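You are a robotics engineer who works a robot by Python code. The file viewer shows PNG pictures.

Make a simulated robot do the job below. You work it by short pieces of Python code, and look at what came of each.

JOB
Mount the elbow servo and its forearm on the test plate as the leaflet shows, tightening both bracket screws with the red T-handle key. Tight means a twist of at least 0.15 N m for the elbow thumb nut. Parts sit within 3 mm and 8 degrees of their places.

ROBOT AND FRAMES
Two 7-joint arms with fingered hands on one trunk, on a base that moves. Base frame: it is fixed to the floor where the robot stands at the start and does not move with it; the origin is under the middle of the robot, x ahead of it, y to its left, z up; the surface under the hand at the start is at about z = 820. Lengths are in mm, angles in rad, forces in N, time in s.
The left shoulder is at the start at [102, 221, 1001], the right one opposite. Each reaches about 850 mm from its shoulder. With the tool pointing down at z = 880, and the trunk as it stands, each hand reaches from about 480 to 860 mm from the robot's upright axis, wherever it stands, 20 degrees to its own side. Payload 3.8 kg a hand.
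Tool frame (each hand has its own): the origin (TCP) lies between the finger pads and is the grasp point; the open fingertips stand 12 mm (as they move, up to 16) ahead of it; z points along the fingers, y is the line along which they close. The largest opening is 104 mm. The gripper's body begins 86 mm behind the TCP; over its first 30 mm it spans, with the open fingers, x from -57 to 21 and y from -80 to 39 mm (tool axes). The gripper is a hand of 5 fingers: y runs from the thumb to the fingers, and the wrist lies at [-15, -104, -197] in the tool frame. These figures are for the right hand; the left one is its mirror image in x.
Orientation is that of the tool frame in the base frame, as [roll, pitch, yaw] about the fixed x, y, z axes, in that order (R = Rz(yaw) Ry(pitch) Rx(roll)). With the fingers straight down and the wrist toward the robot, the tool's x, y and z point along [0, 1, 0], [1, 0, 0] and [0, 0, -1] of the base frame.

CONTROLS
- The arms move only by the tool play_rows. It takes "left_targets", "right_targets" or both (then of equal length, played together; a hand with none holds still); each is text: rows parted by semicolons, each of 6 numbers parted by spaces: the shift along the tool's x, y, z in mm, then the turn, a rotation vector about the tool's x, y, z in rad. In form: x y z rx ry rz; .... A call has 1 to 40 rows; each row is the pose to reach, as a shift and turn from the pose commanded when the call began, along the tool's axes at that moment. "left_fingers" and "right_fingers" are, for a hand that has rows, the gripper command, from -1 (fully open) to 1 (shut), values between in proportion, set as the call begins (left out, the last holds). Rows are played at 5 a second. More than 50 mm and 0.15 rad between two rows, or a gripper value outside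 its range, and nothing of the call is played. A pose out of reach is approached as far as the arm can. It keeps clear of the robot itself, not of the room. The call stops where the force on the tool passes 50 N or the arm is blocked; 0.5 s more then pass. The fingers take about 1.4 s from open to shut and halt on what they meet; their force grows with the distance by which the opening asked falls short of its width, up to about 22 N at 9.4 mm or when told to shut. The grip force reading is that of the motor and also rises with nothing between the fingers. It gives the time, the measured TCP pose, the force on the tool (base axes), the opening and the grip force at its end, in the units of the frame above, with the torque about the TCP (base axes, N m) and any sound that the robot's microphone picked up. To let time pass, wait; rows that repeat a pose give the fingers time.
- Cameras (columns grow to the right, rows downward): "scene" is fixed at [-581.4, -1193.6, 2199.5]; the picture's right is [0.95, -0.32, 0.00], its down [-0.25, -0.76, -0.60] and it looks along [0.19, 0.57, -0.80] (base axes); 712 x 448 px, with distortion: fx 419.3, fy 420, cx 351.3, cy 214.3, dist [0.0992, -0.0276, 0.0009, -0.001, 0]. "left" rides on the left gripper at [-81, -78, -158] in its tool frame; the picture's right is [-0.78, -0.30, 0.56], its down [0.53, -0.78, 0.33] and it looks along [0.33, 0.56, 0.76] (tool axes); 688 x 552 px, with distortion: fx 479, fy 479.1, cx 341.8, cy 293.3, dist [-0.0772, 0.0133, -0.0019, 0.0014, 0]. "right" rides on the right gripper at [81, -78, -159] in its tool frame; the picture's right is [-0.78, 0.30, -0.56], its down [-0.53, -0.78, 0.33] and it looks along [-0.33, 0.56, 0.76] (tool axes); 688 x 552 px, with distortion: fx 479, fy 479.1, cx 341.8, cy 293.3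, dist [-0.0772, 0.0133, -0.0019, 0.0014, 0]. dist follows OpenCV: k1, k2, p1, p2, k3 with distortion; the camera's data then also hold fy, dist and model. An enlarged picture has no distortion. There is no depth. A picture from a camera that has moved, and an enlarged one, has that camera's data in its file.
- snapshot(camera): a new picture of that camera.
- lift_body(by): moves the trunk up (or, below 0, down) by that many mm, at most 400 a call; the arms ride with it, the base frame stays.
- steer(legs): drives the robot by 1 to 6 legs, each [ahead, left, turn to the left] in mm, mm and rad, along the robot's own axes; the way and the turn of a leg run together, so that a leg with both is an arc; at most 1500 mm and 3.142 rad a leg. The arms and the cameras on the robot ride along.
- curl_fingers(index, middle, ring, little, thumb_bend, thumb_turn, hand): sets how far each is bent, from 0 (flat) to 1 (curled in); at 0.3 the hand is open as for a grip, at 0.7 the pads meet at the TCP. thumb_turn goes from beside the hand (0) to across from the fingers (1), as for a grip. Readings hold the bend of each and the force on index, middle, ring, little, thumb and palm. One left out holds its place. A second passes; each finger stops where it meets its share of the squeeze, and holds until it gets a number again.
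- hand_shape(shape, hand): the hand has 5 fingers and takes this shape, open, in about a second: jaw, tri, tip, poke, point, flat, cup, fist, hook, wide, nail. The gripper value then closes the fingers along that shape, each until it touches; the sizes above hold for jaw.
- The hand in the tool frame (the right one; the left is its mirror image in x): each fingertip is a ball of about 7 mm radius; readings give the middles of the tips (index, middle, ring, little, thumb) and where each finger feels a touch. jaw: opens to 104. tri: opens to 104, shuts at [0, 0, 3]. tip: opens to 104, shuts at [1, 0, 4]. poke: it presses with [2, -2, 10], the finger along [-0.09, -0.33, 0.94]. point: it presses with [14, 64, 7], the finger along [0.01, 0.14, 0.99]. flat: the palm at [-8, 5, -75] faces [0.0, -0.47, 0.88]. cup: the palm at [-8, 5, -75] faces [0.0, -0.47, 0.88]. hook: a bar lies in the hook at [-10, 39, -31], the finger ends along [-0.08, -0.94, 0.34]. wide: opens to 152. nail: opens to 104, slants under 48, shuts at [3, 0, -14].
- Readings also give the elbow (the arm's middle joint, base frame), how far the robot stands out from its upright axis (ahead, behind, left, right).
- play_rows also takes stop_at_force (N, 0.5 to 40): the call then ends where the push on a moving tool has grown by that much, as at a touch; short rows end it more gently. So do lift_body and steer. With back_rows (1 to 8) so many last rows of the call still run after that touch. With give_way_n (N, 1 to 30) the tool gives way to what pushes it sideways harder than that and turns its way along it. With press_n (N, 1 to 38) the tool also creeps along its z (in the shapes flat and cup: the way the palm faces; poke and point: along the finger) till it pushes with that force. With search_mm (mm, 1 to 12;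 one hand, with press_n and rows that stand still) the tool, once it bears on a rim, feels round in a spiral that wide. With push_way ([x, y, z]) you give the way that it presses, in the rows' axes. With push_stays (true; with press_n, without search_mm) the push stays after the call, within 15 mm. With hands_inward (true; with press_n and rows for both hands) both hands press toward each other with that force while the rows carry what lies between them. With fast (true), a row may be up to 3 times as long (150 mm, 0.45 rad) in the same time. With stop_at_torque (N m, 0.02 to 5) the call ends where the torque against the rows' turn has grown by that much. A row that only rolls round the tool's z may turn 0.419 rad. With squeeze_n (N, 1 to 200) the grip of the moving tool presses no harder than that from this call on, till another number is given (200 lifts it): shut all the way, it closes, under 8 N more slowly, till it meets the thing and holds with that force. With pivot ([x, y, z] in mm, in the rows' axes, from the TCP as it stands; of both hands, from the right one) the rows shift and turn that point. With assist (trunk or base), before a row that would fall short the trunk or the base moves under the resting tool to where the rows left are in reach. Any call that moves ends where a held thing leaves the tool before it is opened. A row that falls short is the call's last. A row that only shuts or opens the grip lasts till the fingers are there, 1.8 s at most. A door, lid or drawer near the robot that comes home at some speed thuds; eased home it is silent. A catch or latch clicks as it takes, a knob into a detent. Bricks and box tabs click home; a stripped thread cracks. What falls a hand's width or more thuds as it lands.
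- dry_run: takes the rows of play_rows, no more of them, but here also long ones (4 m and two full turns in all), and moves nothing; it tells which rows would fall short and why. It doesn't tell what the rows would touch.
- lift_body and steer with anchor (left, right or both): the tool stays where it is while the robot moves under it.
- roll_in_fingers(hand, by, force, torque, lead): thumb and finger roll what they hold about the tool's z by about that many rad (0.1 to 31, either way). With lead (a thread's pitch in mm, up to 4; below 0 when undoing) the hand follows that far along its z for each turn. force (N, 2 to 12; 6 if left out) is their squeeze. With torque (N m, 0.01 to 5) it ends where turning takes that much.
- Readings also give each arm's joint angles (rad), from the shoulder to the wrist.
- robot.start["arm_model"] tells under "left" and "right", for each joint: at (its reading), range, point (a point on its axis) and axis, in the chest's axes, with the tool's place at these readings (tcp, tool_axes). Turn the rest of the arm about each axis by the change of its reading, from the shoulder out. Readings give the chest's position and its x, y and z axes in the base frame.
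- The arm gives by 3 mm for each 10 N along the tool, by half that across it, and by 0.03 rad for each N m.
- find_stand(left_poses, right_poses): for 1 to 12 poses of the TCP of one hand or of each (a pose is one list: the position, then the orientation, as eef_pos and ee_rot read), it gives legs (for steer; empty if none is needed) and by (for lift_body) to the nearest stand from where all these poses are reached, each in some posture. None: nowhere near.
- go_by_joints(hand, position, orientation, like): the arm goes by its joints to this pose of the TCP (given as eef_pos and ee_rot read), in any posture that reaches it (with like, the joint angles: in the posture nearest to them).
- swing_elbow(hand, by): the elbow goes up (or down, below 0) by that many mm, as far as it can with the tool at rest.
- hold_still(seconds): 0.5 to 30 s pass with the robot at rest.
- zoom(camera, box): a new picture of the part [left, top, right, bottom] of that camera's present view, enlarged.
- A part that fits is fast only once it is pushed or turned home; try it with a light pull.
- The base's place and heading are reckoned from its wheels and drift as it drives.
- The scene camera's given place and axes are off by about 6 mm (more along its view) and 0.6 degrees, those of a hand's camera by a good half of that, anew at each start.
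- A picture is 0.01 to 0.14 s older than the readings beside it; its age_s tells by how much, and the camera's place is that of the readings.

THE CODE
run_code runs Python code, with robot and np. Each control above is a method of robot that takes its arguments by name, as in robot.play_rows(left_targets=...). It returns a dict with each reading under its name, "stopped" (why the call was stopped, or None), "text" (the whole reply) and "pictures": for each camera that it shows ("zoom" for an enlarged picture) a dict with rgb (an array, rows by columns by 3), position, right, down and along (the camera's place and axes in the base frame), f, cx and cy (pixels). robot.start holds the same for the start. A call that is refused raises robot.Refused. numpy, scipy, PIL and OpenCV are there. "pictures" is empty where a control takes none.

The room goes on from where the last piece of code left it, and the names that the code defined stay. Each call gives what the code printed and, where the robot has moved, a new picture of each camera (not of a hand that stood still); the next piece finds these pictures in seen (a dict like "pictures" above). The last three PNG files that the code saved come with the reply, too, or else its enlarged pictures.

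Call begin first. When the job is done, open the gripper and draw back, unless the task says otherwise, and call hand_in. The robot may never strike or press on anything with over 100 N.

Request:
begin()

```text
The code runs in /workdir/runs/start0.
time_s: 0.0
left_eef_pos: [490.2, -81.5, 1091.6]
left_ee_rot: [-3.141, -0.001, 1.571]
left_force: [0.5, 0.8, -0.2]
left_wrist_torque: [0.01, 0.01, 0.02]
left_grip_width: 103.8
left_gripper_force: 0.1
left_shape: jaw
left_bend: [0.3, 0.3, 0.3, 0.3, 0.3, 0.97]
left_finger forces: [0.0, 0.0, 0.0, 0.1, 0.0, 0.0]
left_fingertips: [[-6.0, 58.1, 3.0], [11.1, 59.8, 4.3], [27.1, 59.7, -0.9], [42.7, 57.2, -19.0], [-0.3, -58.9, 2.4]]
left_joint angles: [2.253, 0.065, -1.065, 1.496, 1.208, -2.011, 1.272]
left_elbow: [373.8, 216.7, 1116.2]
right_eef_pos: [394.4, -456.8, 1133.2]
right_ee_rot: [-3.141, 0.001, 1.57]
right_force: [0.2, 0.0, 0.4]
right_wrist_torque: [0.01, -0.01, 0.0]
right_grip_width: 103.6
right_gripper_force: 0.1
right_shape: jaw
right_bend: [0.3, 0.3, 0.3, 0.3, 0.3, 0.97]
right_finger forces: [0.0, 0.0, 0.0, 0.0, 0.0, 0.0]
right_fingertips: [[5.2, 57.8, 3.3], [-10.8, 58.3, 4.4], [-28.2, 58.9, 0.7], [-43.5, 57.6, -19.1], [0.0, -59.1, 1.7]]
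right_joint angles: [0.724, 1.695, 0.588, 1.703, 1.742, -1.883, 0.211]
right_elbow: [104.2, -506.9, 1063.5]
trunk travel left (down, up): [-100.0, 356.0]
robot x, y, heading: [-1.0, -2.0, -0.004]
stands out: [567.0, 319.0, 291.0, 569.0]
chest position: [64.4, 0.2, 1014.5]
chest axes: [[0.9459, 0.0, -0.3246], [0.0, 1.0, 0.0001], [0.3246, -0.0001, 0.9459]]
at 0 s; pictures: scene, right, left
```

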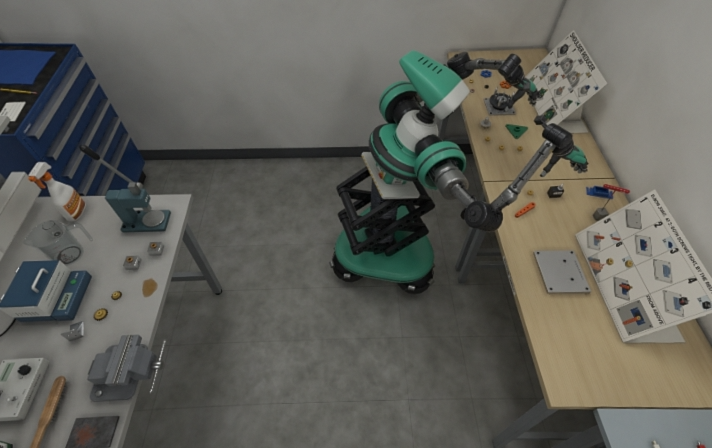

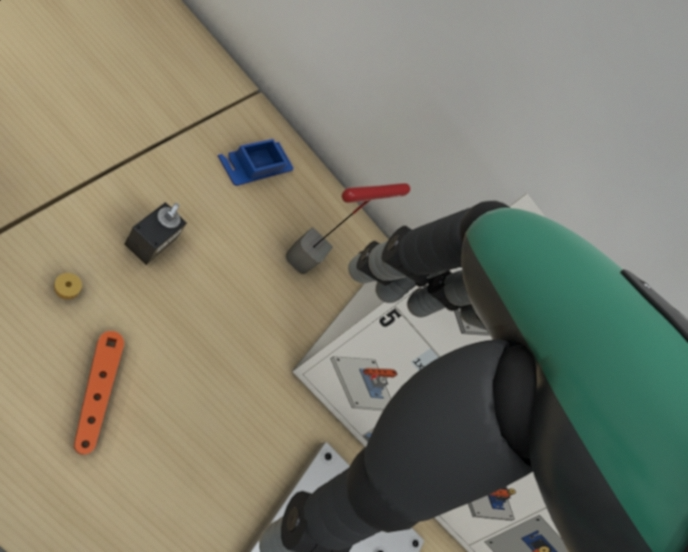

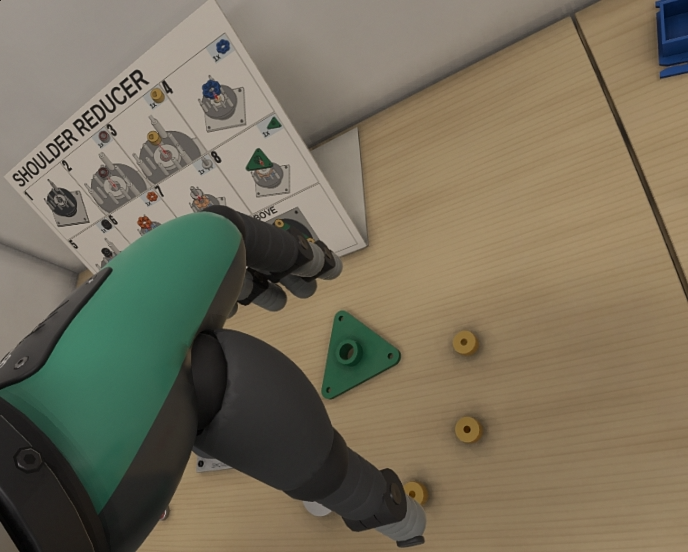

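```python
import numpy as np, cv2
from PIL import Image
print(robot.start.keys())
print(robot.start['arm_model'])
for k,v in robot.start['pictures'].items():
    print(k,{a:b for a,b in v.items() if a!='rgb'})
r=robot.zoom(camera='scene',box=[570,180,712,350])
print({a:b for a,b in r['pictures']['zoom'].items() if a!='rgb'})
r=robot.zoom(camera='scene',box=[490,160,640,300])
```

```text
dict_keys(['stopped', 'text', 'time_s', 'left_eef_pos', 'left_ee_rot', 'left_force', 'left_wrist_torque', 'left_grip_width', 'left_gripper_force', 'left_shape', 'left_bend', 'left_finger forces', 'left_fingertips', 'left_joint angles', 'left_elbow', 'right_eef_pos', 'right_ee_rot', 'right_force', 'right_wrist_torque', 'right_grip_width', 'right_gripper_force', 'right_shape', 'right_bend', 'right_finger forces', 'right_fingertips', 'right_joint angles', 'right_elbow', 'trunk travel left (down, up)', 'robot x, y, heading', 'stands out', 'chest position', 'chest axes', 'pictures', 'arm_model'])
{'left': {'at': [2.25287, 0.0651, -1.06413, 1.49557, 1.20724, -2.0101, 1.27252], 'range': [[-1.15192, 2.96706], [-0.40143, 2.56563], [-2.56563, 2.56563], [0.03491, 2.51327], [-2.86234, 2.86234], [-2.00713, 2.00713], [-3.00197, 3.00197]], 'point': [[39.6, 152.2, 0.2], [39.6, 221.2, 0.1], [107.5, 226.9, 55.3], [258.0, 214.4, 196.1], [260.2, 127.5, 261.9], [214.9, -65.5, 364.2], [260.5, -65.5, 333.4]], 'axis': [[0.0, -1.0, 0.0001], [-0.6306, 0.0001, 0.7761], [-0.7745, -0.065, -0.6292], [0.5758, -0.4843, -0.6587], [0.2029, 0.8651, -0.4587], [-0.5355, -0.2941, -0.7917], [-0.8283, -0.0002, 0.5603]], 'slides': [False, False, False, False, False, False, False], 'tcp': [377.7, -80.4, 211.5], 'tool_axes': [[-0.0003, 1.0, -0.0001], [0.946, 0.0004, 0.3243], [0.3243, 0.0, -0.946]]}, 'right': {'at': [0.72379, 1.69541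, 0.58818, 1.70396, 1.74271, -1.88251, 0.21188], 'range': [[-1.15192, 2.96706], [-0.40143, 2.56563], [-2.56563, 2.56563], [0.03491, 2.51327], [-2.86234, 2.86234], [-2.00713, 2.00713], [-3.00197, 3.00197]], 'point': [[39.6, -151.9, 0.2], [39.6, -221.0, 0.2], [32.4, -307.9, 8.4], [23.2, -508.7, 55.9], [49.8, -516.5, 161.4], [109.4, -471.8, 371.6], [155.0, -471.8, 340.8]], 'axis': [[0.0, -1.0, 0.0001], [-0.7491, -0.0001, -0.6625], [-0.0823, -0.9922, 0.0932], [-0.9625, 0.1034, 0.2508], [0.2671, 0.2002, 0.9426], [0.118, -0.9776, 0.1742], [0.8284, 0.0002, -0.5601]], 'slides': [False, False, False, False, False, False, False], 'tcp': [272.2, -456.8, 218.9], 'tool_axes': [[-0.0003, 1.0, 0.0], [0.9459, 0.0003, 0.3246], [0.3246, 0.0, -0.9459]]}}
scene {'position': array([ -581.4, -1193.6,  2199.5]), 'right': array([ 0.9489, -0.3155,  0.    ]), 'down': array([-0.2516, -0.7566, -0.6035]), 'along': array([ 0.1904,  0.5727, -0.7974]), 'f': 419.3, 'cx': 351.3, 'cy': 214.3, 'fy': 420.0, 'dist': array([ 0.0992, -0.0276,  0.0009, -0.001 ,  0.    ]), 'model': 'radial', 'age_s': 0.064}
right {'position': array([ 316.3, -375.9, 1291.3]), 'right': array([ 0.2963, -0.777 ,  0.5554]), 'down': array([-0.7767, -0.5344, -0.3334]), 'along': array([ 0.5558, -0.3326, -0.7618]), 'f': 479.0, 'cx': 341.8, 'cy': 293.3, 'fy': 479.1, 'dist': array([-0.0772,  0.0133, -0.0019,  0.0014,  0.    ]), 'model': 'radial', 'age_s': 0.038}
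left {'position': array([ 413.2, -162.1, 1248.5]), 'right': array([-0.2956, -0.7768, -0.5561]), 'down': array([-0.7779,  0.5336, -0.3319]), 'along': array([ 0.5545,  0.3345, -0.762 ]), 'f': 479.0, 'cx': 341.8, 'cy': 293.3, 'fy': 479.1, 'dist': array([-0.0772,  0.0133, -0.0019,  0.0014,  0.    ]), 'model': 'radial', 'age_s': 0.027}
{'position': array([ -581.4, -1193.6,  2199.5]), 'right': array([ 0.9489, -0.3155,  0.    ]), 'down': array([-0.2516, -0.7566, -0.6035]), 'along': array([ 0.1904,  0.5727, -0.7974]), 'f': 1142.2, 'cx': -279.0, 'cy': 91.4, 'age_s': 0.064}
at 0 s; pictures: 002_zoom.png, 003_zoom.png
```

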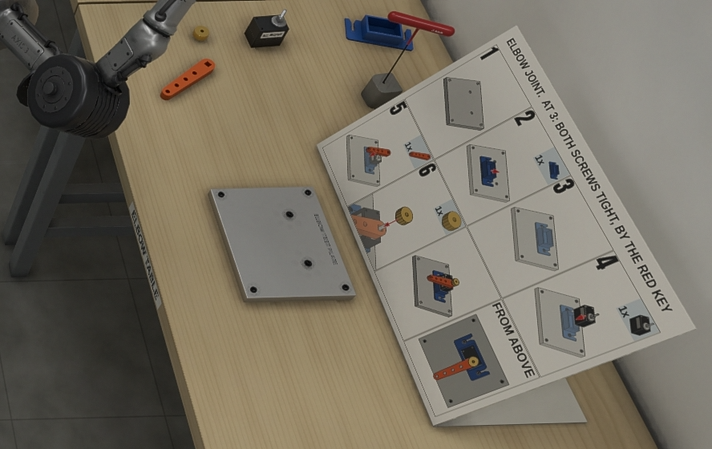

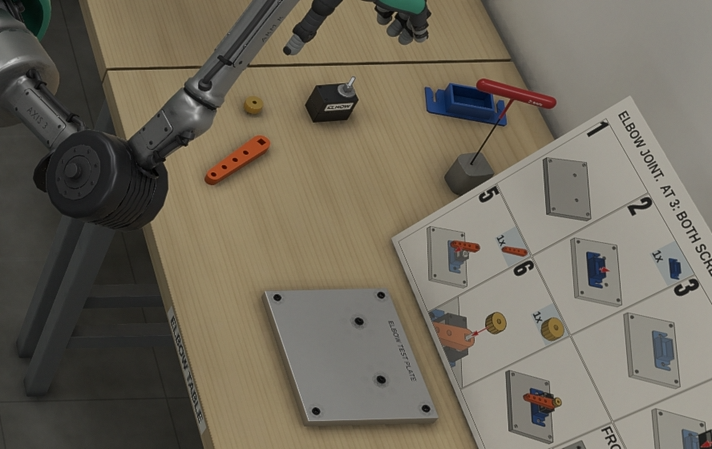

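```python
def rot_save(r,name,ang=0,key='zoom'):
    im=Image.fromarray(r['pictures'][key]['rgb'])
    if ang: im=im.rotate(ang,expand=True,resample=Image.BICUBIC)
    im.save(name)
r=robot.zoom(camera='scene',box=[580,195,690,265]); rot_save(r,'a.png',65)
r=robot.zoom(camera='scene',box=[590,240,712,315]); rot_save(r,'b.png',65)
r=robot.zoom(camera='scene',box=[590,280,700,350]); rot_save(r,'c.png',65)
```

```text
at 0 s; pictures: a.png, b.png, c.png
```

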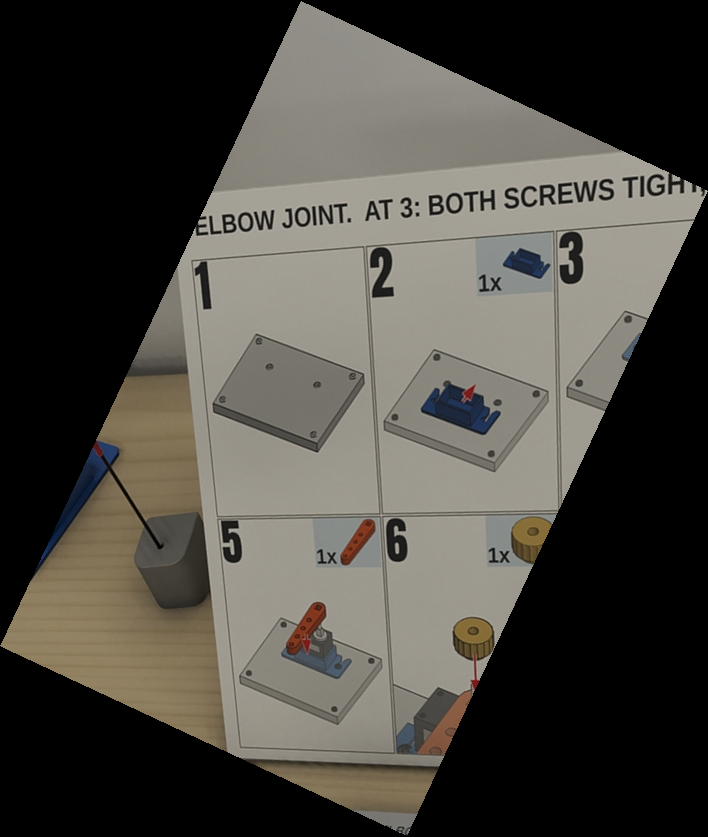

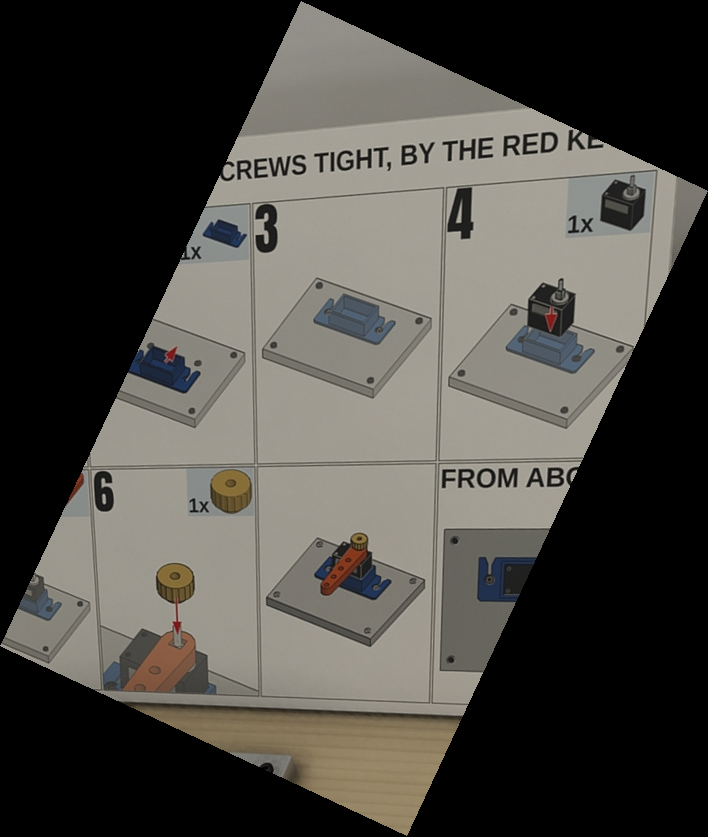

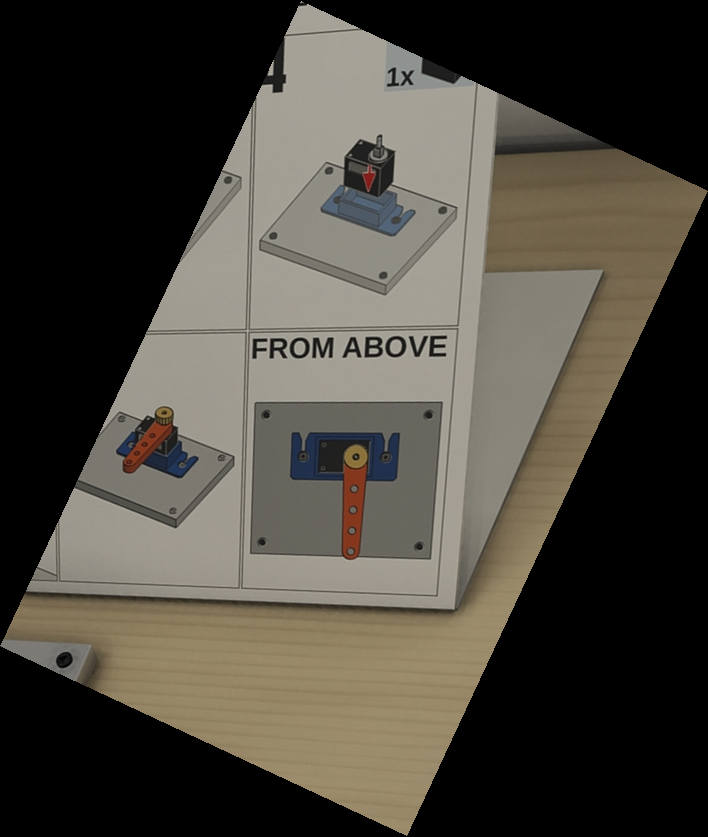

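```python
def zr(box,name,ang=0,cam='scene',scale=1):
    r=robot.zoom(camera=cam,box=box)
    im=Image.fromarray(r['pictures']['zoom']['rgb'])
    if scale!=1: im=im.resize((int(im.width*scale),int(im.height*scale)),Image.BICUBIC)
    if ang: im=im.rotate(ang,expand=True,resample=Image.BICUBIC)
    im.save(name); return r['pictures']['zoom']
zr([610,300,660,340],'a.png',65)
zr([625,228,670,262],'b.png',65)
zr([645,280,700,315],'c.png',65)
```

```text
at 0 s; pictures: a.png, b.png, c.png
```

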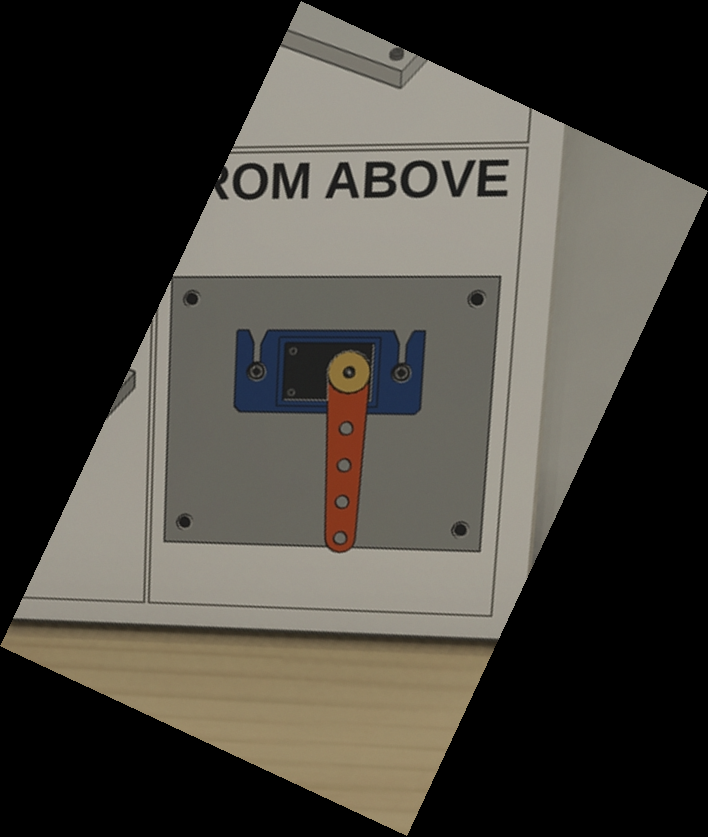

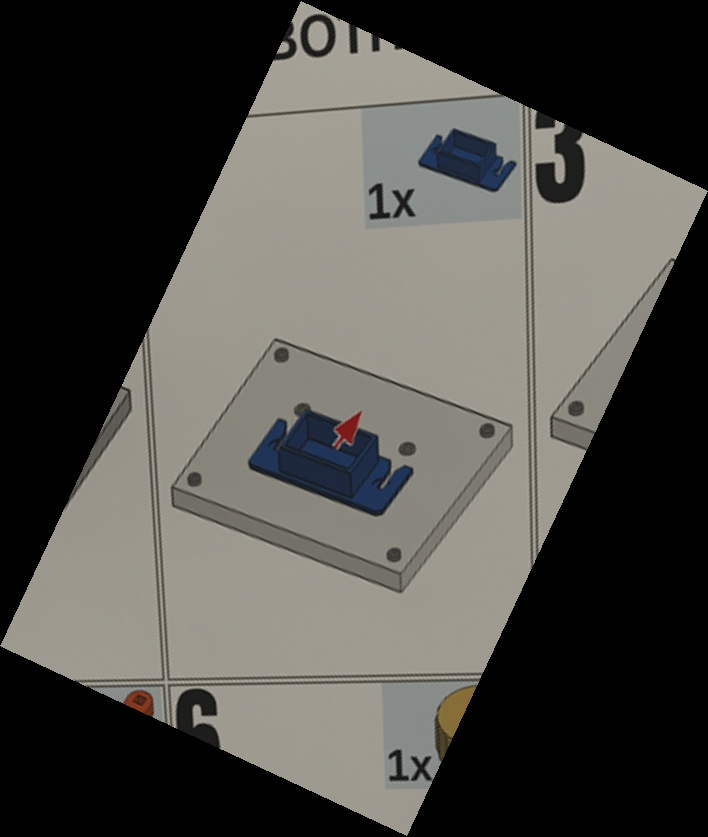

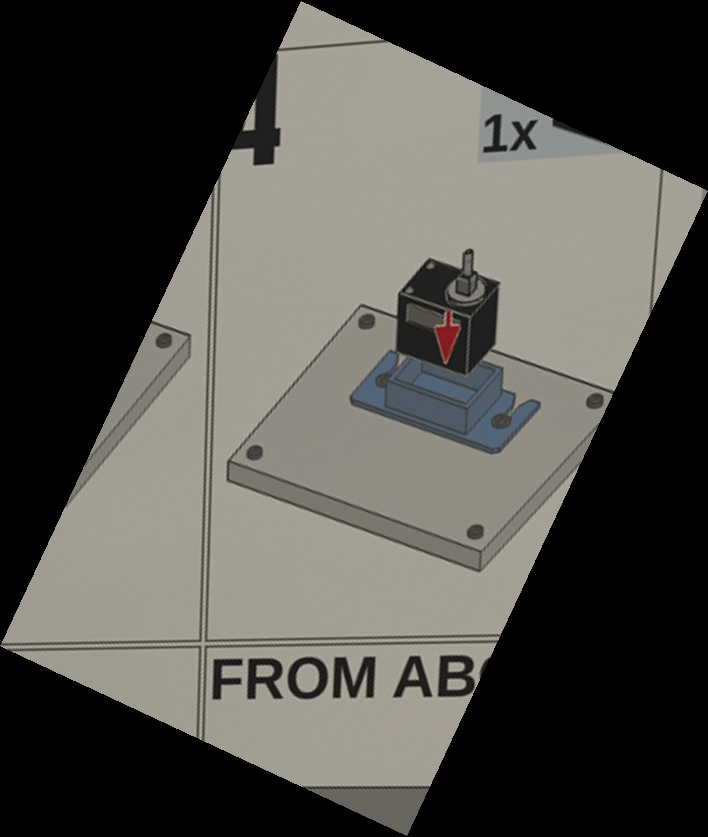

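```python
from scipy.spatial.transform import Rotation as Rot
np.set_printoptions(precision=2,suppress=True,linewidth=150)
def ray(p,u,v):
    f=p['f']; fy=p.get('fy',f)
    if 'dist' in p and p.get('dist') is not None:
        K=np.array([[f,0,p['cx']],[0,fy,p['cy']],[0,0,1]])
        xy=cv2.undistortPoints(np.array([[[u,v]]],float),K,np.array(p['dist'],float))[0,0]
    else: xy=np.array([(u-p['cx'])/f,(v-p['cy'])/fy])
    d=np.array(p['along'])+xy[0]*np.array(p['right'])+xy[1]*np.array(p['down'])
    return np.array(p['position'],float),d/np.linalg.norm(d)
def onz(p,u,v,z):
    o,d=ray(p,u,v); return o+d*(z-o[2])/d[2]
def proj(p,X):
    X=np.atleast_2d(np.array(X,float))-p['position']
    c=np.stack([X@p['right'],X@p['down'],X@p['along']],1)
    f=p['f']; fy=p.get('fy',f)
    K=np.array([[f,0,p['cx']],[0,fy,p['cy']],[0,0,1]])
    d=np.array(p['dist'],float) if p.get('dist') is not None else np.zeros(5)
    return cv2.projectPoints(c,np.zeros(3),np.zeros(3),K,d)[0][:,0]
def tri(obs):
    A=np.zeros((3,3));b=np.zeros(3);rs=[]
    for p,u,v in obs:
        o,d=ray(p,u,v);M=np.eye(3)-np.outer(d,d);A+=M;b+=M@o;rs.append((o,M))
    X=np.linalg.solve(A,b)
    return X,[round(float(np.linalg.norm(M@(X-o))),2) for o,M in rs]
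S=robot.start['pictures']['scene'];R0=robot.start['pictures']['right']
for n,a,b in [('nut',(530,193),(68,284)),('servo tip',(562,186),(176,208)),('key',(616,188),(377,192)),('keyhole',(601,210),(315,246)),('forearm sq',(532,206),(111,342)),('forearm end',(518,215),(85,443)),('bracket',(599,189),(262,155)),('plate scr',(577,254),(328,456))]:
    print(n,tri([(S,*a),(R0,*b)]))
for n,a in [('pl',(534,251)),('pl',(572,250)),('pl',(590,291)),('pl',(548,293)),('leaf',(576,233)),('leaf',(624,341)),('edge',(482,182)),('edge',(545,408)),('corner',(712,406))]:
    print(n,onz(S,*a,830))
```

```text
nut (array([ 501.23, -321.33,  807.47]), [9.16, 9.16])
servo tip (array([ 614.42, -359.67,  848.36]), [5.11, 5.11])
key (array([ 679.27, -510.31,  976.69]), [2.55, 2.55])
keyhole (array([ 680.98, -515.08,  848.03]), [4.25, 4.25])
forearm sq (array([ 473.3 , -383.55,  803.47]), [8.36, 8.36])
forearm end (array([ 380.54, -413.43,  820.76]), [11.23, 11.23])
bracket (array([ 774.31, -405.03,  819.92]), [2.19, 2.19])
plate scr (array([ 477.79, -645.31,  821.  ]), [14.6, 14.6])
pl [ 346.71 -592.61  830.  ]
pl [ 481.38 -631.45  830.  ]
pl [ 434.58 -793.53  830.  ]
pl [ 293.63 -757.3   830.  ]
leaf [ 543.2  -570.21  830.  ]
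leaf [ 420.55 -973.59  830.  ]
edge [ 335.13 -222.2   830.  ]
edge [   63.81 -1071.71   830.  ]
corner [  522.4  -1202.94   830.  ]
at 0 s; pictures: none, as the robot has not moved
```

```python
Z1=zr([200,115,315,207],'a.png',cam='right')
Z2=zr([40,180,210,316],'b.png',cam='right')
Z3=zr([270,160,430,288],'c.png',cam='right')
```

```text
at 0 s; pictures: a.png, b.png, c.png
```

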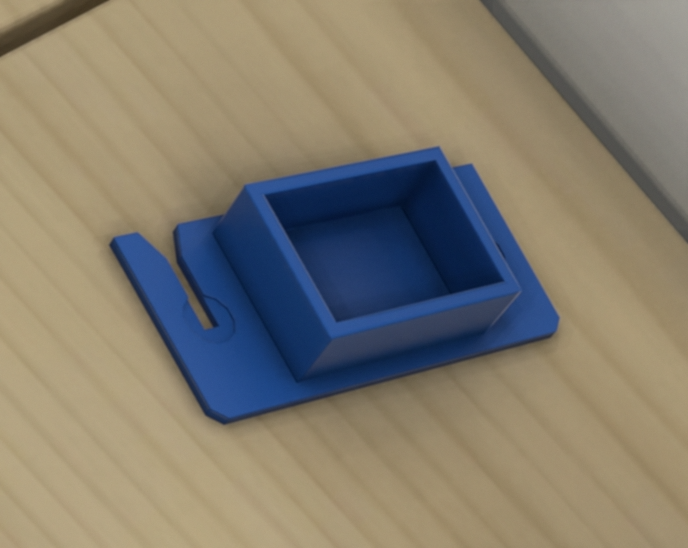

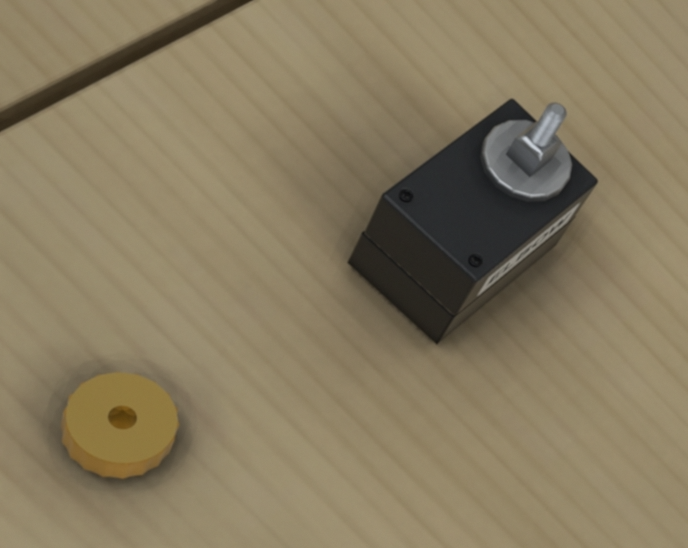

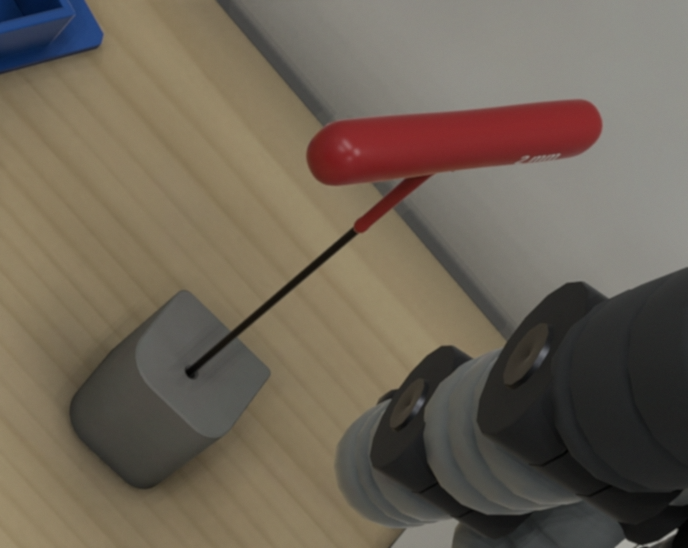

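```python
L0=robot.start['pictures']['left']
a=onz(R0,2,231,820);b=onz(R0,259,92,820);print(a,b,np.degrees(np.arctan2(*(b-a)[[1,0]])))
a=onz(L0,686,290,820);b=onz(L0,574,16,820);print(a,b,np.degrees(np.arctan2(*(b-a)[[1,0]])))
a=onz(S,482,182,820);b=onz(S,545,408,820);print(a,b,np.degrees(np.arctan2(*(b-a)[[1,0]])))
a=onz(S,482,182,820);b=onz(S,612,177,820);print(a,b,np.degrees(np.arctan2(*(b-a)[[1,0]])))
print(onz(R0,68,284,830),onz(R0,111,342,826),onz(R0,85,443,826),onz(R0,262,155,840),onz(R0,328,456,835))
print(robot.start['text'])
zr([330,40,560,300],'a.png')
```

```text
[ 500.44 -244.45  820.  ] [ 864.62 -355.14  820.  ] -16.905539343352533
[ 536.88 -252.42  820.  ] [ 857.28 -353.93  820.  ] -17.579352226677962
[ 341.82 -215.11  820.  ] [   68.52 -1070.82   820.  ] -107.71277368751619
[ 341.82 -215.11  820.  ] [ 870.49 -364.66  820.  ] -15.795548426204359
[ 485.42 -318.59  830.  ] [ 459.36 -378.43  826.  ] [ 371.62 -405.39  826.  ] [ 751.89 -403.65  840.  ] [ 459.66 -628.12  835.  ]
time_s: 0.0
left_eef_pos: [490.2, -81.5, 1091.6]
left_ee_rot: [-3.141, -0.001, 1.571]
left_force: [0.5, 0.8, -0.2]
left_wrist_torque: [0.01, 0.01, 0.02]
left_grip_width: 103.8
left_gripper_force: 0.1
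left_shape: jaw
left_bend: [0.3, 0.3, 0.3, 0.3, 0.3, 0.97]
left_finger forces: [0.0, 0.0, 0.0, 0.1, 0.0, 0.0]
left_fingertips: [[-6.0, 58.1, 3.0], [11.1, 59.8, 4.3], [27.1, 59.7, -0.9], [42.7, 57.2, -19.0], [-0.3, -58.9, 2.4]]
left_joint angles: [2.253, 0.065, -1.065, 1.496, 1.208, -2.011, 1.272]
left_elbow: [373.8, 216.7, 1116.2]
right_eef_pos: [394.4, -456.8, 1133.2]
right_ee_rot: [-3.141, 0.001, 1.57]
right_force: [0.2, 0.0, 0.4]
right_wrist_torque: [0.01, -0.01, 0.0]
right_grip_width: 103.6
right_gripper_force: 0.1
right_shape: jaw
right_bend: [0.3, 0.3, 0.3, 0.3, 0.3, 0.97]
right_finger forces: [0.0, 0.0, 0.0, 0.0, 0.0, 0.0]
right_fingertips: [[5.2, 57.8, 3.3], [-10.8, 58.3, 4.4], [-28.2, 58.9, 0.7], [-43.5, 57.6, -19.1], [0.0, -59.1, 1.7]]
right_joint angles: [0.724, 1.695, 0.588, 1.703, 1.742, -1.883, 0.211]
right_elbow: [104.2, -506.9, 1063.5]
trunk travel left (down, up): [-100.0, 356.0]
robot x, y, heading: [-1.0, -2.0, -0.004]
stands out: [567.0, 319.0, 291.0, 569.0]
chest position: [64.4, 0.2, 1014.5]
chest axes: [[0.9459, 0.0, -0.3246], [0.0, 1.0, 0.0001], [0.3246, -0.0001, 0.9459]]
at 0 s; pictures: a.png
```

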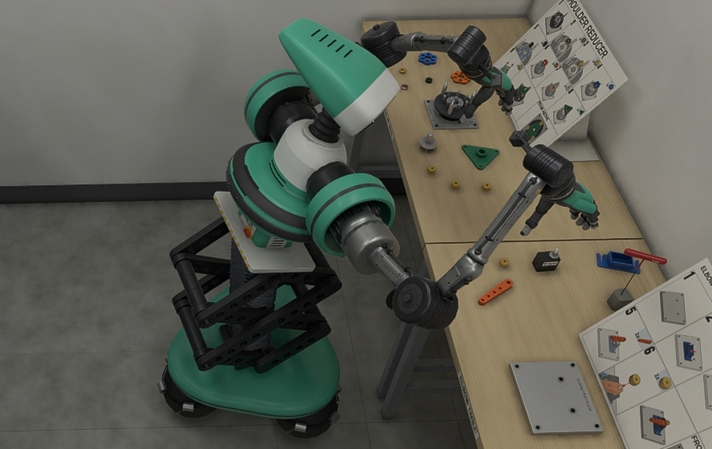

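```python
TH=np.radians(-17.3)
Rt=Rot.from_euler('z',TH).as_matrix()
def toT(X): return np.array(X)@Rt
def frT(X): return np.array(X)@Rt.T
for n,pts,z in [('flange',[(112,239),(137,233),(177,225),(471,165),(559,319),(553,331),(226,417),(207,406),(210,327)],823),('rim',[(247,186),(439,147),(521,290),(333,336)],843),('wallfoot',[(214,232),(299,378),(486,330)],823)]:
    print(n,[toT(onz(Z1,*q,z)) for q in pts])
for n,pts,z in [('servo top',[(385,195),(513,99),(597,182),(476,283)],860),('servo bot',[(349,262),(437,343)],820),('nut',[(122,417),(66,417),(178,417)],832)]:
    print(n,[toT(onz(Z2,*q,z)) for q in pts])
for n,pts,z in [('key',[(335,153),(575,124)],975),('hole',[(191,372)],860)]:
    print(n,[toT(onz(Z3,*q,z)) for q in pts])
print(toT([459,-378,826]),toT([371,-405,826]),toT([459.66,-628.12,835]))

AM=robot.start['arm_model']
def fk(hand,q):
    m=AM[hand]; R=np.eye(3); t=np.zeros(3); pts=[]
    for i in range(7):
        a=np.array(m['axis'][i]);a=a/np.linalg.norm(a);p=np.array(m['point'][i])
        pts.append(R@p+t)
        Ri=Rot.from_rotvec(a*(q[i]-m['at'][i])).as_matrix()
        t=t+R@(p-Ri@p); R=R@Ri
    return R@np.array(m['tcp'])+t, R@np.array(m['tool_axes']).T, pts
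st=robot.start
C=np.array(st['chest axes']).T; cp=np.array(st['chest position'])
for h in ['left','right']:
    p,R,pts=fk(h,st[h+'_joint angles']); print(C@p+cp,C@R,[C@x+cp for x in pts])
```

```text
flange [array([ 797.98, -128.73,  823.  ]), array([ 804.15, -130.26,  823.  ]), array([ 813.91, -133.04,  823.  ]), array([ 893.28, -155.3 ,  823.  ]), array([ 882.4 , -195.15,  823.  ]), array([ 878.39, -196.55,  823.  ]), array([ 789.24, -171.61,  823.  ]), array([ 787.39, -167.62,  823.  ]), array([ 802.13, -154.46,  823.  ])]
rim [array([ 818.27, -139.13,  843.  ]), array([ 868.83, -153.04,  843.  ]), array([ 859.29, -188.3 ,  843.  ]), array([ 808.87, -174.08,  843.  ])]
wallfoot [array([ 820.44, -138.23,  823.  ]), array([ 811.32, -173.36,  823.  ]), array([ 862.44, -187.68,  823.  ])]
servo top [array([ 630.83, -156.51,  860.  ]), array([ 676.13, -153.02,  860.  ]), array([ 677.81, -182.45,  860.  ]), array([ 632.37, -186.19,  860.  ])]
servo bot [array([ 630.3, -156.1,  820. ]), array([ 632.45, -185.94,  820.  ])]
nut [array([ 557.71, -160.61,  832.  ]), array([ 548.89, -153.84,  832.  ]), array([ 566.8 , -167.58,  832.  ])]
key [array([ 761.9 , -268.88,  975.  ]), array([ 836.93, -303.48,  975.  ])]
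hole [array([ 785.56, -288.78,  860.  ])]
[ 550.64 -224.4   826.  ] [ 474.65 -276.35  826.  ] [ 625.65 -463.01  835.  ]
[ 490.09  -80.08 1091.59] [[ 0.  1. -0.]
 [ 1. -0.  0.]
 [ 0. -0. -1.]] [array([ 101.92,  152.4 , 1001.85]), array([ 101.89,  221.4 , 1001.76]), array([ 184.03,  227.09, 1031.95]), array([ 372.09,  214.54, 1116.28]), array([ 395.5 ,  127.57, 1177.72]), array([ 385.8 ,  -65.55, 1288.97]), array([ 418.9 ,  -65.47, 1245.02])]
[ 392.91 -457.04 1133.09] [[ 0.  1. -0.]
 [ 1. -0.  0.]
 [ 0. -0. -1.]] [array([ 101.92, -151.7 , 1001.82]), array([ 101.92, -220.8 , 1001.81]), array([  97.79, -307.71, 1011.86]), array([ 104.53, -508.53, 1059.68]), array([ 163.92, -516.47, 1150.84]), array([ 288.52, -472.05, 1330.39]), array([ 321.65, -472.05, 1286.45])]
at 0 s; pictures: none, as the robot has not moved
```

```python
def brief(r,hands=('left','right')):
    print('t',r.get('time_s'),'stopped:',r.get('stopped'))
    for h in hands:
        if h+'_eef_pos' in r:
            R=Rt.T@Rot.from_euler('xyz',r[h+'_ee_rot']).as_matrix()
            print(h,'T',toT(r[h+'_eef_pos']),'psi %.1f'%np.degrees(np.arctan2(R[1,1],R[0,1])),'z',np.round(R[:,2],3).tolist(),'F',toT(r[h+'_force']),'Tq',np.round(toT(r[h+'_wrist_torque']),3).tolist(),'w',r[h+'_grip_width'],'ff',r[h+'_finger forces'],'q',r[h+'_joint angles'])
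    for k in r:
        if 'sound' in k or 'mean' in k: print(k,r[k])
print([toT(onz(S,*q,120)) for q in [(433,255),(430,275),(335,250),(400,283)]])
r=robot.steer(legs=[[0,0,TH+0.004],[0,-400,0]])
print(r['text']); brief(r)
```

```text
[array([295.7 , -41.77, 120.  ]), array([ 260.87, -171.08,  120.  ]), array([-270.3 ,    2.07,  120.  ]), array([  89.36, -218.18,  120.  ])]
time_s: 4.2
left_eef_pos: [334.6, -591.6, 1090.6]
left_ee_rot: [3.142, -0.003, 1.282]
left_force: [-0.2, -0.1, 0.4]
left_wrist_torque: [0.01, -0.01, 0.0]
left_grip_width: 103.8
left_gripper_force: 0.0
left_shape: jaw
left_bend: [0.3, 0.3, 0.3, 0.3, 0.3, 0.97]
left_finger forces: [0.0, 0.0, 0.0, 0.0, 0.0, 0.0]
left_fingertips: [[-6.0, 58.1, 3.0], [11.1, 59.8, 4.3], [27.1, 59.7, -0.9], [42.7, 57.2, -19.0], [-0.3, -58.9, 2.4]]
left_joint angles: [2.253, 0.065, -1.065, 1.496, 1.208, -2.011, 1.272]
left_elbow: [304.9, -276.2, 1117.0]
right_eef_pos: [135.4, -924.6, 1132.3]
right_ee_rot: [-3.141, -0.002, 1.281]
right_force: [0.1, 0.4, 0.1]
right_wrist_torque: [0.01, 0.01, 0.01]
right_grip_width: 103.8
right_gripper_force: 0.2
right_shape: jaw
right_bend: [0.3, 0.3, 0.3, 0.3, 0.3, 0.97]
right_finger forces: [0.1, 0.0, 0.0, 0.1, 0.1, 0.0]
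right_fingertips: [[5.2, 57.8, 3.3], [-10.8, 58.3, 4.4], [-28.2, 58.9, 0.7], [-43.5, 57.6, -19.1], [0.0, -59.1, 1.7]]
right_joint angles: [0.724, 1.695, 0.588, 1.703, 1.742, -1.883, 0.211]
right_elbow: [-156.4, -891.7, 1058.7]
trunk travel left (down, up): [-100.0, 356.0]
robot x, y, heading: [-107.4, -373.0, -0.294]
stands out: [567.0, 351.0, 363.0, 570.0]
chest position: [-50.2, -393.8, 1013.0]
chest axes: [[0.9067, -0.2692, -0.3246], [0.2849, 0.9586, 0.0008], [0.3109, -0.0932, 0.9459]]
t 4.2 stopped: None
left T [ 495.39 -465.33 1090.6 ] psi 0.8 z [-0.0, 0.003, -1.0] F [-0.16 -0.15  0.4 ] Tq [0.013, -0.007, 0.0] w 103.8 ff [0.0, 0.0, 0.0, 0.0, 0.0, 0.0] q [2.253, 0.065, -1.065, 1.496, 1.208, -2.011, 1.272]
right T [ 404.23 -842.51 1132.3 ] psi 0.7 z [-0.001, 0.002, -1.0] F [-0.02  0.41  0.1 ] Tq [0.007, 0.013, 0.01] w 103.8 ff [0.1, 0.0, 0.0, 0.1, 0.1, 0.0] q [0.724, 1.695, 0.588, 1.703, 1.742, -1.883, 0.211]
at 4 s; pictures: scene, right, left
```

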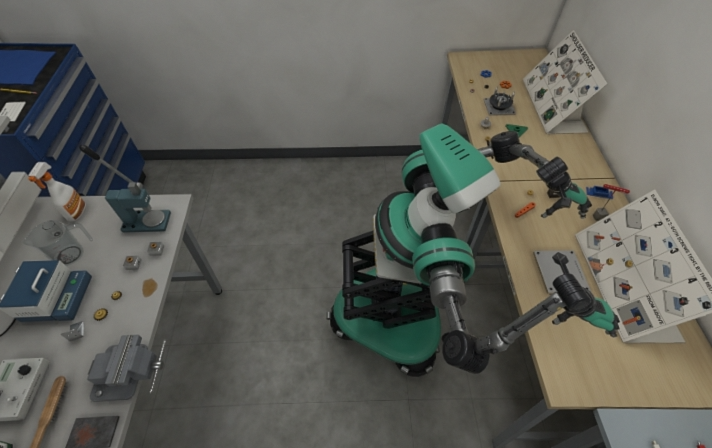

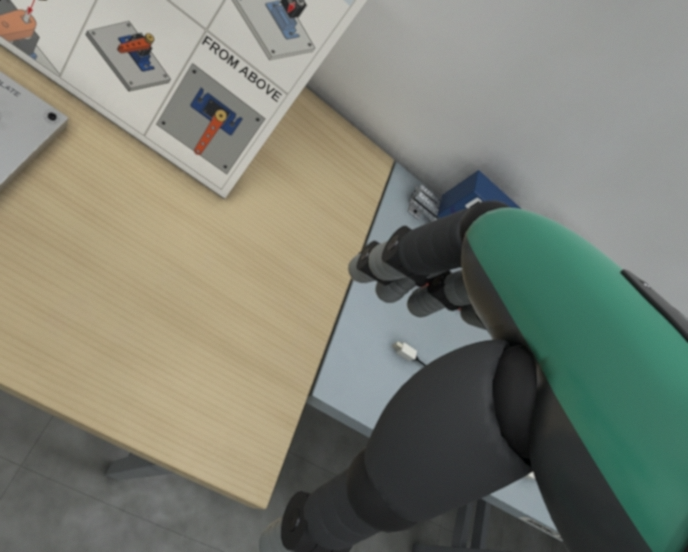

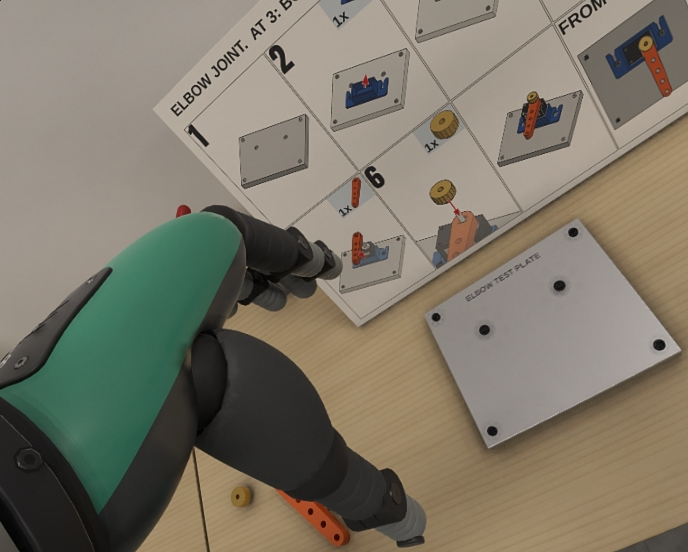

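```python
P1=dict(seen)
A1=zr([410,210,688,455],'a.png',cam='left')
A2=zr([460,265,580,355],'b.png',cam='left')
A3=zr([464,314,504,346],'c.png',cam='left')
for z in (830,835):
  print([toT(onz(P1['left'],*q,z)) for q in [(425,316),(578,219),(681,350),(489,447)]])
  print([toT(onz(P1['left'],*q,z+6)) for q in [(484,329),(559,285)]])
print([toT(onz(P1['left'],*q,822)) for q in [(359,325),(686,118)]], toT(onz(P1['left'],241,495,832)))
```

```text
[array([ 641.99, -435.39,  830.  ]), array([ 644.37, -601.87,  830.  ]), array([ 503.93, -603.17,  830.  ]), array([ 502.56, -437.65,  830.  ])]
[array([ 595.9 , -481.74,  836.  ]), array([ 596.28, -556.41,  836.  ])]
[array([ 639.34, -436.71,  835.  ]), array([ 641.69, -601.2 ,  835.  ]), array([ 502.93, -602.49,  835.  ]), array([ 501.58, -438.94,  835.  ])]
[array([ 593.77, -482.52,  841.  ]), array([ 594.15, -556.28,  841.  ])]
[array([ 679.41, -361.02,  822.  ]), array([ 676.76, -725.6 ,  822.  ])] [ 566.53 -155.53  832.  ]
at 4 s; pictures: a.png, b.png, c.png
```

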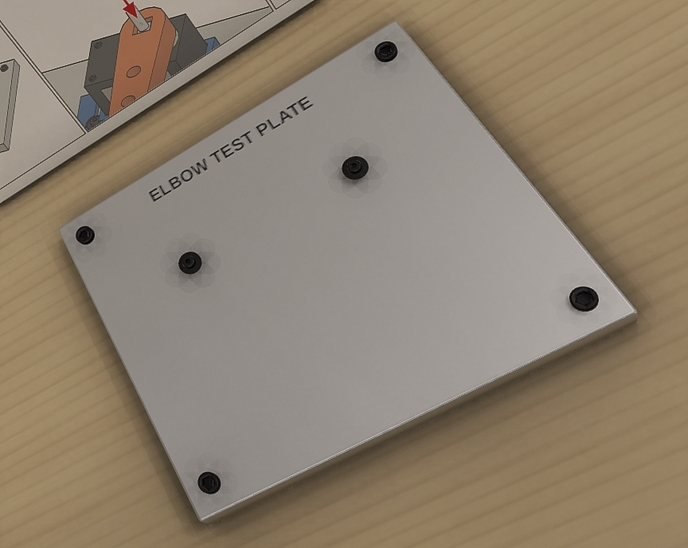

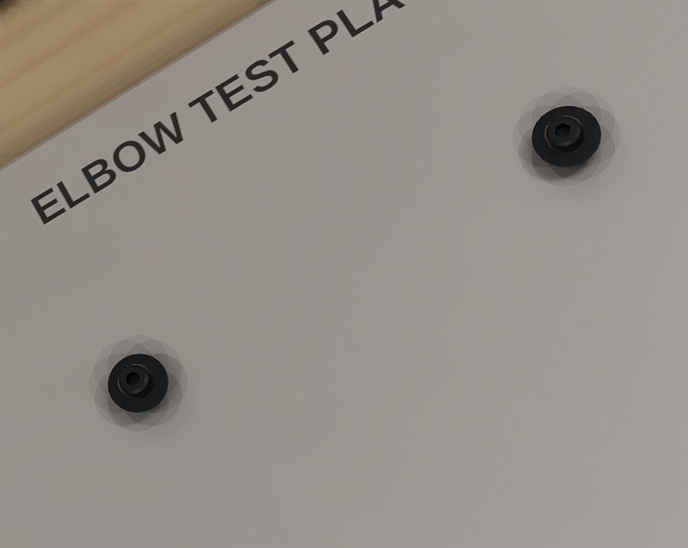

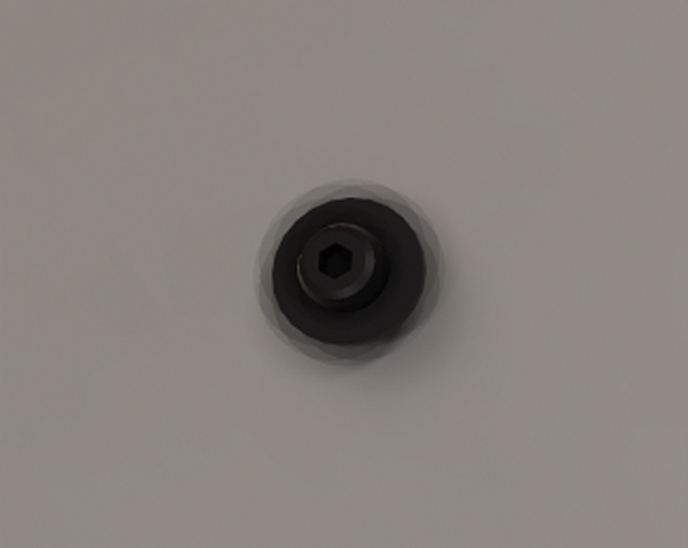

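```python
from scipy.optimize import least_squares
print('leaflet top-left',toT(tri([(P1['left'],154,108),(S,655,190)])[0]))
last=r
def Rpsi(psi,tx=0,ty=0):
    # tool orientation in table frame; psi = heading of tool y (deg); tx,ty tilts about tool x,y (deg)
    R0_=np.array([[0,1,0],[1,0,0],[0,0,-1.]])
    return Rot.from_euler('z',psi,degrees=True).as_matrix()@R0_@Rot.from_rotvec(np.radians([tx,ty,0])).as_matrix()
def pose(h,r=None):
    r=r or last
    return toT(r[h+'_eef_pos']), Rt.T@Rot.from_euler('xyz',r[h+'_ee_rot']).as_matrix()
def chest(r=None):
    r=r or last
    return toT(r['chest position']), Rt.T@np.array(r['chest axes']).T
def fkT(h,q,ch=None):
    cp,C=ch or chest(); p,R,pts=fk(h,q); return C@p+cp,C@R,[C@x+cp for x in pts]
def ik(h,p,R,q0,ch=None,w=0.02):
    rg=np.array(AM[h]['range']); q0=np.clip(q0,rg[:,0]+1e-3,rg[:,1]-1e-3)
    def f(q):
        a,B,_=fkT(h,q,ch); return np.r_[(a-p)/100,Rot.from_matrix(B@R.T).as_rotvec()*2,w*(q-q0)*0.1]
    s=least_squares(f,q0,bounds=(rg[:,0],rg[:,1]),max_nfev=40)
    return s.x,np.linalg.norm(s.fun[:6])
def mkrows(p0,R0,wps,step=30,astep=0.12):
    rows=[];pc,Rc=p0,R0
    for p,R in wps:
        p=np.array(p,float); rv=Rot.from_matrix(Rc.T@R).as_rotvec()
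        n=max(1,int(np.ceil(max(np.linalg.norm(p-pc)/step,np.linalg.norm(rv)/astep))))
        for i in range(1,n+1):
            pi=pc+(p-pc)*i/n; Ri=Rc@Rot.from_rotvec(rv*i/n).as_matrix()
            rows.append(np.r_[R0.T@(pi-p0),Rot.from_matrix(R0.T@Ri).as_rotvec()])
        pc,Rc=p,R
    return rows
def fmt(rows): return '; '.join(' '.join('%.4f'%x for x in r) for r in rows)
def dry(h,wps,step=45,astep=0.14):
    rows=mkrows(*pose(h),wps,step,astep)
    return robot.dry_run(**{h+'_targets':fmt(rows)})['text']
import time
t0=time.time()
for h in ['left','right']:
    q=np.array(last[h+'_joint angles'])
    q0,e=ik(h,np.array([595,-520,990.]),Rpsi(0),q)
    print(h,q0,e)
    for sg in (1,-1):
        q=q0
        for psi in range(0,sg*200,sg*20):
            q,e=ik(h,np.array([595,-520,990.]),Rpsi(psi),q)
            print('  ',psi,q,round(e,3),fkT(h,q)[2][3])
            if e>0.05: break
print(time.time()-t0)
```

```text
leaflet top-left [ 861.41 -352.55 1059.7 ]
left [ 2.11 -0.08 -1.25  1.2   1.04 -1.71  1.16] 1.618079430441228e-05
   0 [ 2.11 -0.08 -1.25  1.2   1.04 -1.71  1.16] 0.0 [ 385.02 -215.86 1070.22]
   20 [ 2.18 -0.2  -1.32  1.03  1.05 -1.84  1.43] 0.0 [ 372.08 -252.08 1085.86]
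   40 [ 2.26 -0.38 -1.4   0.72  1.1  -1.94  1.62] 0.0 [ 348.02 -301.27 1095.62]
   60 [ 2.33 -0.4  -1.57  0.66  1.33 -1.99  1.93] 0.213 [ 339.3  -307.6  1107.85]
   0 [ 2.11 -0.08 -1.25  1.2   1.04 -1.71  1.16] 0.0 [ 385.02 -215.86 1070.22]
   -20 [ 2.04  0.01 -1.17  1.28  1.09 -1.57  0.83] 0.0 [ 391.77 -190.46 1052.88]
   -40 [ 1.99  0.05 -1.1   1.27  1.21 -1.47  0.46] 0.0 [ 394.62 -177.67 1038.87]
   -60 [ 1.95  0.03 -1.02  1.17  1.36 -1.45  0.03] 0.0 [ 395.6  -181.57 1029.15]
   -80 [ 1.95 -0.05 -0.95  0.96  1.5  -1.51 -0.41] 0.0 [ 393.77 -202.75 1030.75]
   -100 [ 2.03 -0.19 -0.91  0.6   1.64 -1.65 -0.89] 0.0 [ 382.07 -244.25 1055.8 ]
   -120 [ 2.18 -0.35 -1.05  0.19  1.87 -1.77 -1.37] 0.153 [ 356.88 -290.01 1087.03]
right [-0.17  2.53  0.81  1.81  1.83 -1.03  1.  ] 3.7364226342204324e-06
   0 [-0.17  2.53  0.81  1.81  1.83 -1.03  1.  ] 0.0 [ 250.7  -759.42 1210.69]
   20 [-0.23  2.42  0.85  1.78  1.95 -0.93  0.55] 0.0 [ 252.6  -784.86 1188.85]
   40 [-0.33  2.36  0.94  1.69  2.15 -0.94  0.04] 0.0 [ 263.54 -798.19 1166.15]
   60 [-0.47  2.35  1.06  1.56  2.34 -1.06 -0.44] 0.0 [ 283.4  -798.22 1145.19]
   80 [-0.61  2.41  1.18  1.37  2.48 -1.26 -0.84] 0.0 [ 308.75 -783.89 1129.47]
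   100 [-0.72  2.52  1.26  1.16  2.56 -1.51 -1.19] 0.0 [ 335.67 -755.96 1119.03]
   120 [-0.91  2.57  1.57  1.06  2.39 -1.76 -1.4 ] 0.13 [ 357.98 -742.5  1085.3 ]
   0 [-0.17  2.53  0.81  1.81  1.83 -1.03  1.  ] 0.0 [ 250.7  -759.42 1210.69]
   -20 [-0.3   2.57  0.98  1.77  1.67 -1.32  1.39] 0.0 [ 277.08 -747.86 1198.83]
   -40 [-0.75  2.57  1.5   1.66  1.35 -1.85  1.67] 0.0 [ 341.97 -742.79 1122.1 ]
   -60 [-0.81  2.57  1.57  1.65  1.35 -2.    1.97] 0.237 [ 348.47 -742.64 1108.99]
5.57046103477478
at 4 s; pictures: none, as the robot has not moved
```

```python
def play(h,rows,fingers=None,**kw):
    global last
    a={h+'_targets':fmt(rows)}
    if fingers is not None: a[h+'_fingers']=fingers
    r=robot.play_rows(**a,**kw); last=r
    return r
def move(h,wps,step=30,astep=0.12,fingers=None,hold=0,**kw):
    rows=mkrows(*pose(h),wps,step,astep)
    rows+= [rows[-1]]*hold
    assert len(rows)<=40,len(rows)
    r=play(h,rows,fingers,**kw)
    if r['stopped']: print('STOPPED',r['stopped'])
    return r
def go(h,p,R,**kw):
    r=move(h,[(np.array(p,float),R)],**kw)
    a,B=pose(h); e=np.linalg.norm(a-p); ea=np.degrees(Rot.from_matrix(B.T@R).magnitude())
    if e>2 or ea>1: print('short by',round(e,1),'mm',round(ea,1),'deg')
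    return r
def do(name,**kw):
    global last
    r=getattr(robot,name)(**kw)
    if 'left_eef_pos' in r or 'right_eef_pos' in r: last={**last,**r}
    return r
# nominal camera mounts
CAM={}
for h in ('left','right'):
    p=robot.start['pictures'][h]; tp=np.array(st[h+'_eef_pos']); TR=Rot.from_euler('xyz',st[h+'_ee_rot']).as_matrix()
    CAM[h]=(TR.T@(p['position']-tp),TR.T@np.stack([p['right'],p['down'],p['along']],1)); print(h,CAM[h][0],np.round(CAM[h][1],4).tolist())
def look(h,X,R,dist,px):
    c,M=CAM[h]; d=np.array([(px[0]-341.8)/479,(px[1]-293.3)/479,1]); d/=np.linalg.norm(d)
    return np.array(X,float)-R@(c+M@d*dist)
LP=[]
for psi,tx,ty,dist,px in [(0,0,0,400,(470,230)),(-30,0,0,380,(470,230)),(-55,0,0,420,(480,250)),(-30,15,0,400,(450,200)),(-10,0,15,420,(500,300)),(20,0,0,420,(450,180)),(0,15,-15,380,(500,250)),(-20,-10,-10,400,(430,150))]:
    R=Rpsi(psi,tx,ty); p=look('left',[670,-520,850],R,dist,px); q,e=ik('left',p,R,np.array(last['left_joint angles']))
    print(p,round(e,3),q); LP.append((p,R))
```

```text
left [ -80.43  -77.11 -156.93] [[-0.7773, 0.5334, 0.3336], [-0.2954, -0.7776, 0.555], [0.5555, 0.3329, 0.762]]
right [  80.68  -78.26 -158.13] [[-0.7773, -0.5347, -0.3314], [0.2966, -0.7761, 0.5565], [-0.5548, 0.3344, 0.7618]]
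[ 525.3  -460.69 1025.26] 0.0 [ 2.12  0.13 -1.14  1.6   1.13 -1.91  1.28]
[ 584.47 -400.92 1008.65] 0.0 [ 1.84  0.29 -0.87  1.59  1.1  -1.72  0.54]
[ 635.44 -373.27 1051.75] 0.0 [ 2.03  0.29 -0.95  1.13  1.48 -1.58 -0.11]
[ 594.71 -407.63 1046.51] 0.0 [ 2.12  0.11 -1.02  1.08  1.32 -1.83  0.39]
[ 568.43 -514.54 1076.5 ] 0.0 [ 2.39 -0.2  -1.31  0.98  1.2  -1.79  0.81]
[ 467.14 -521.78 1015.91] 0.0 [ 2.34 -0.11 -1.33  1.46  1.34 -2.01  1.78]
[ 602.87 -404.4  1021.36] 0.0 [ 1.95  0.22 -0.92  1.3   1.21 -1.81  1.02]
[ 494.78 -363.17  931.3 ] 0.0 [ 1.6   0.74 -0.92  2.28  1.03 -1.5   1.05]
at 4 s; pictures: none, as the robot has not moved
```

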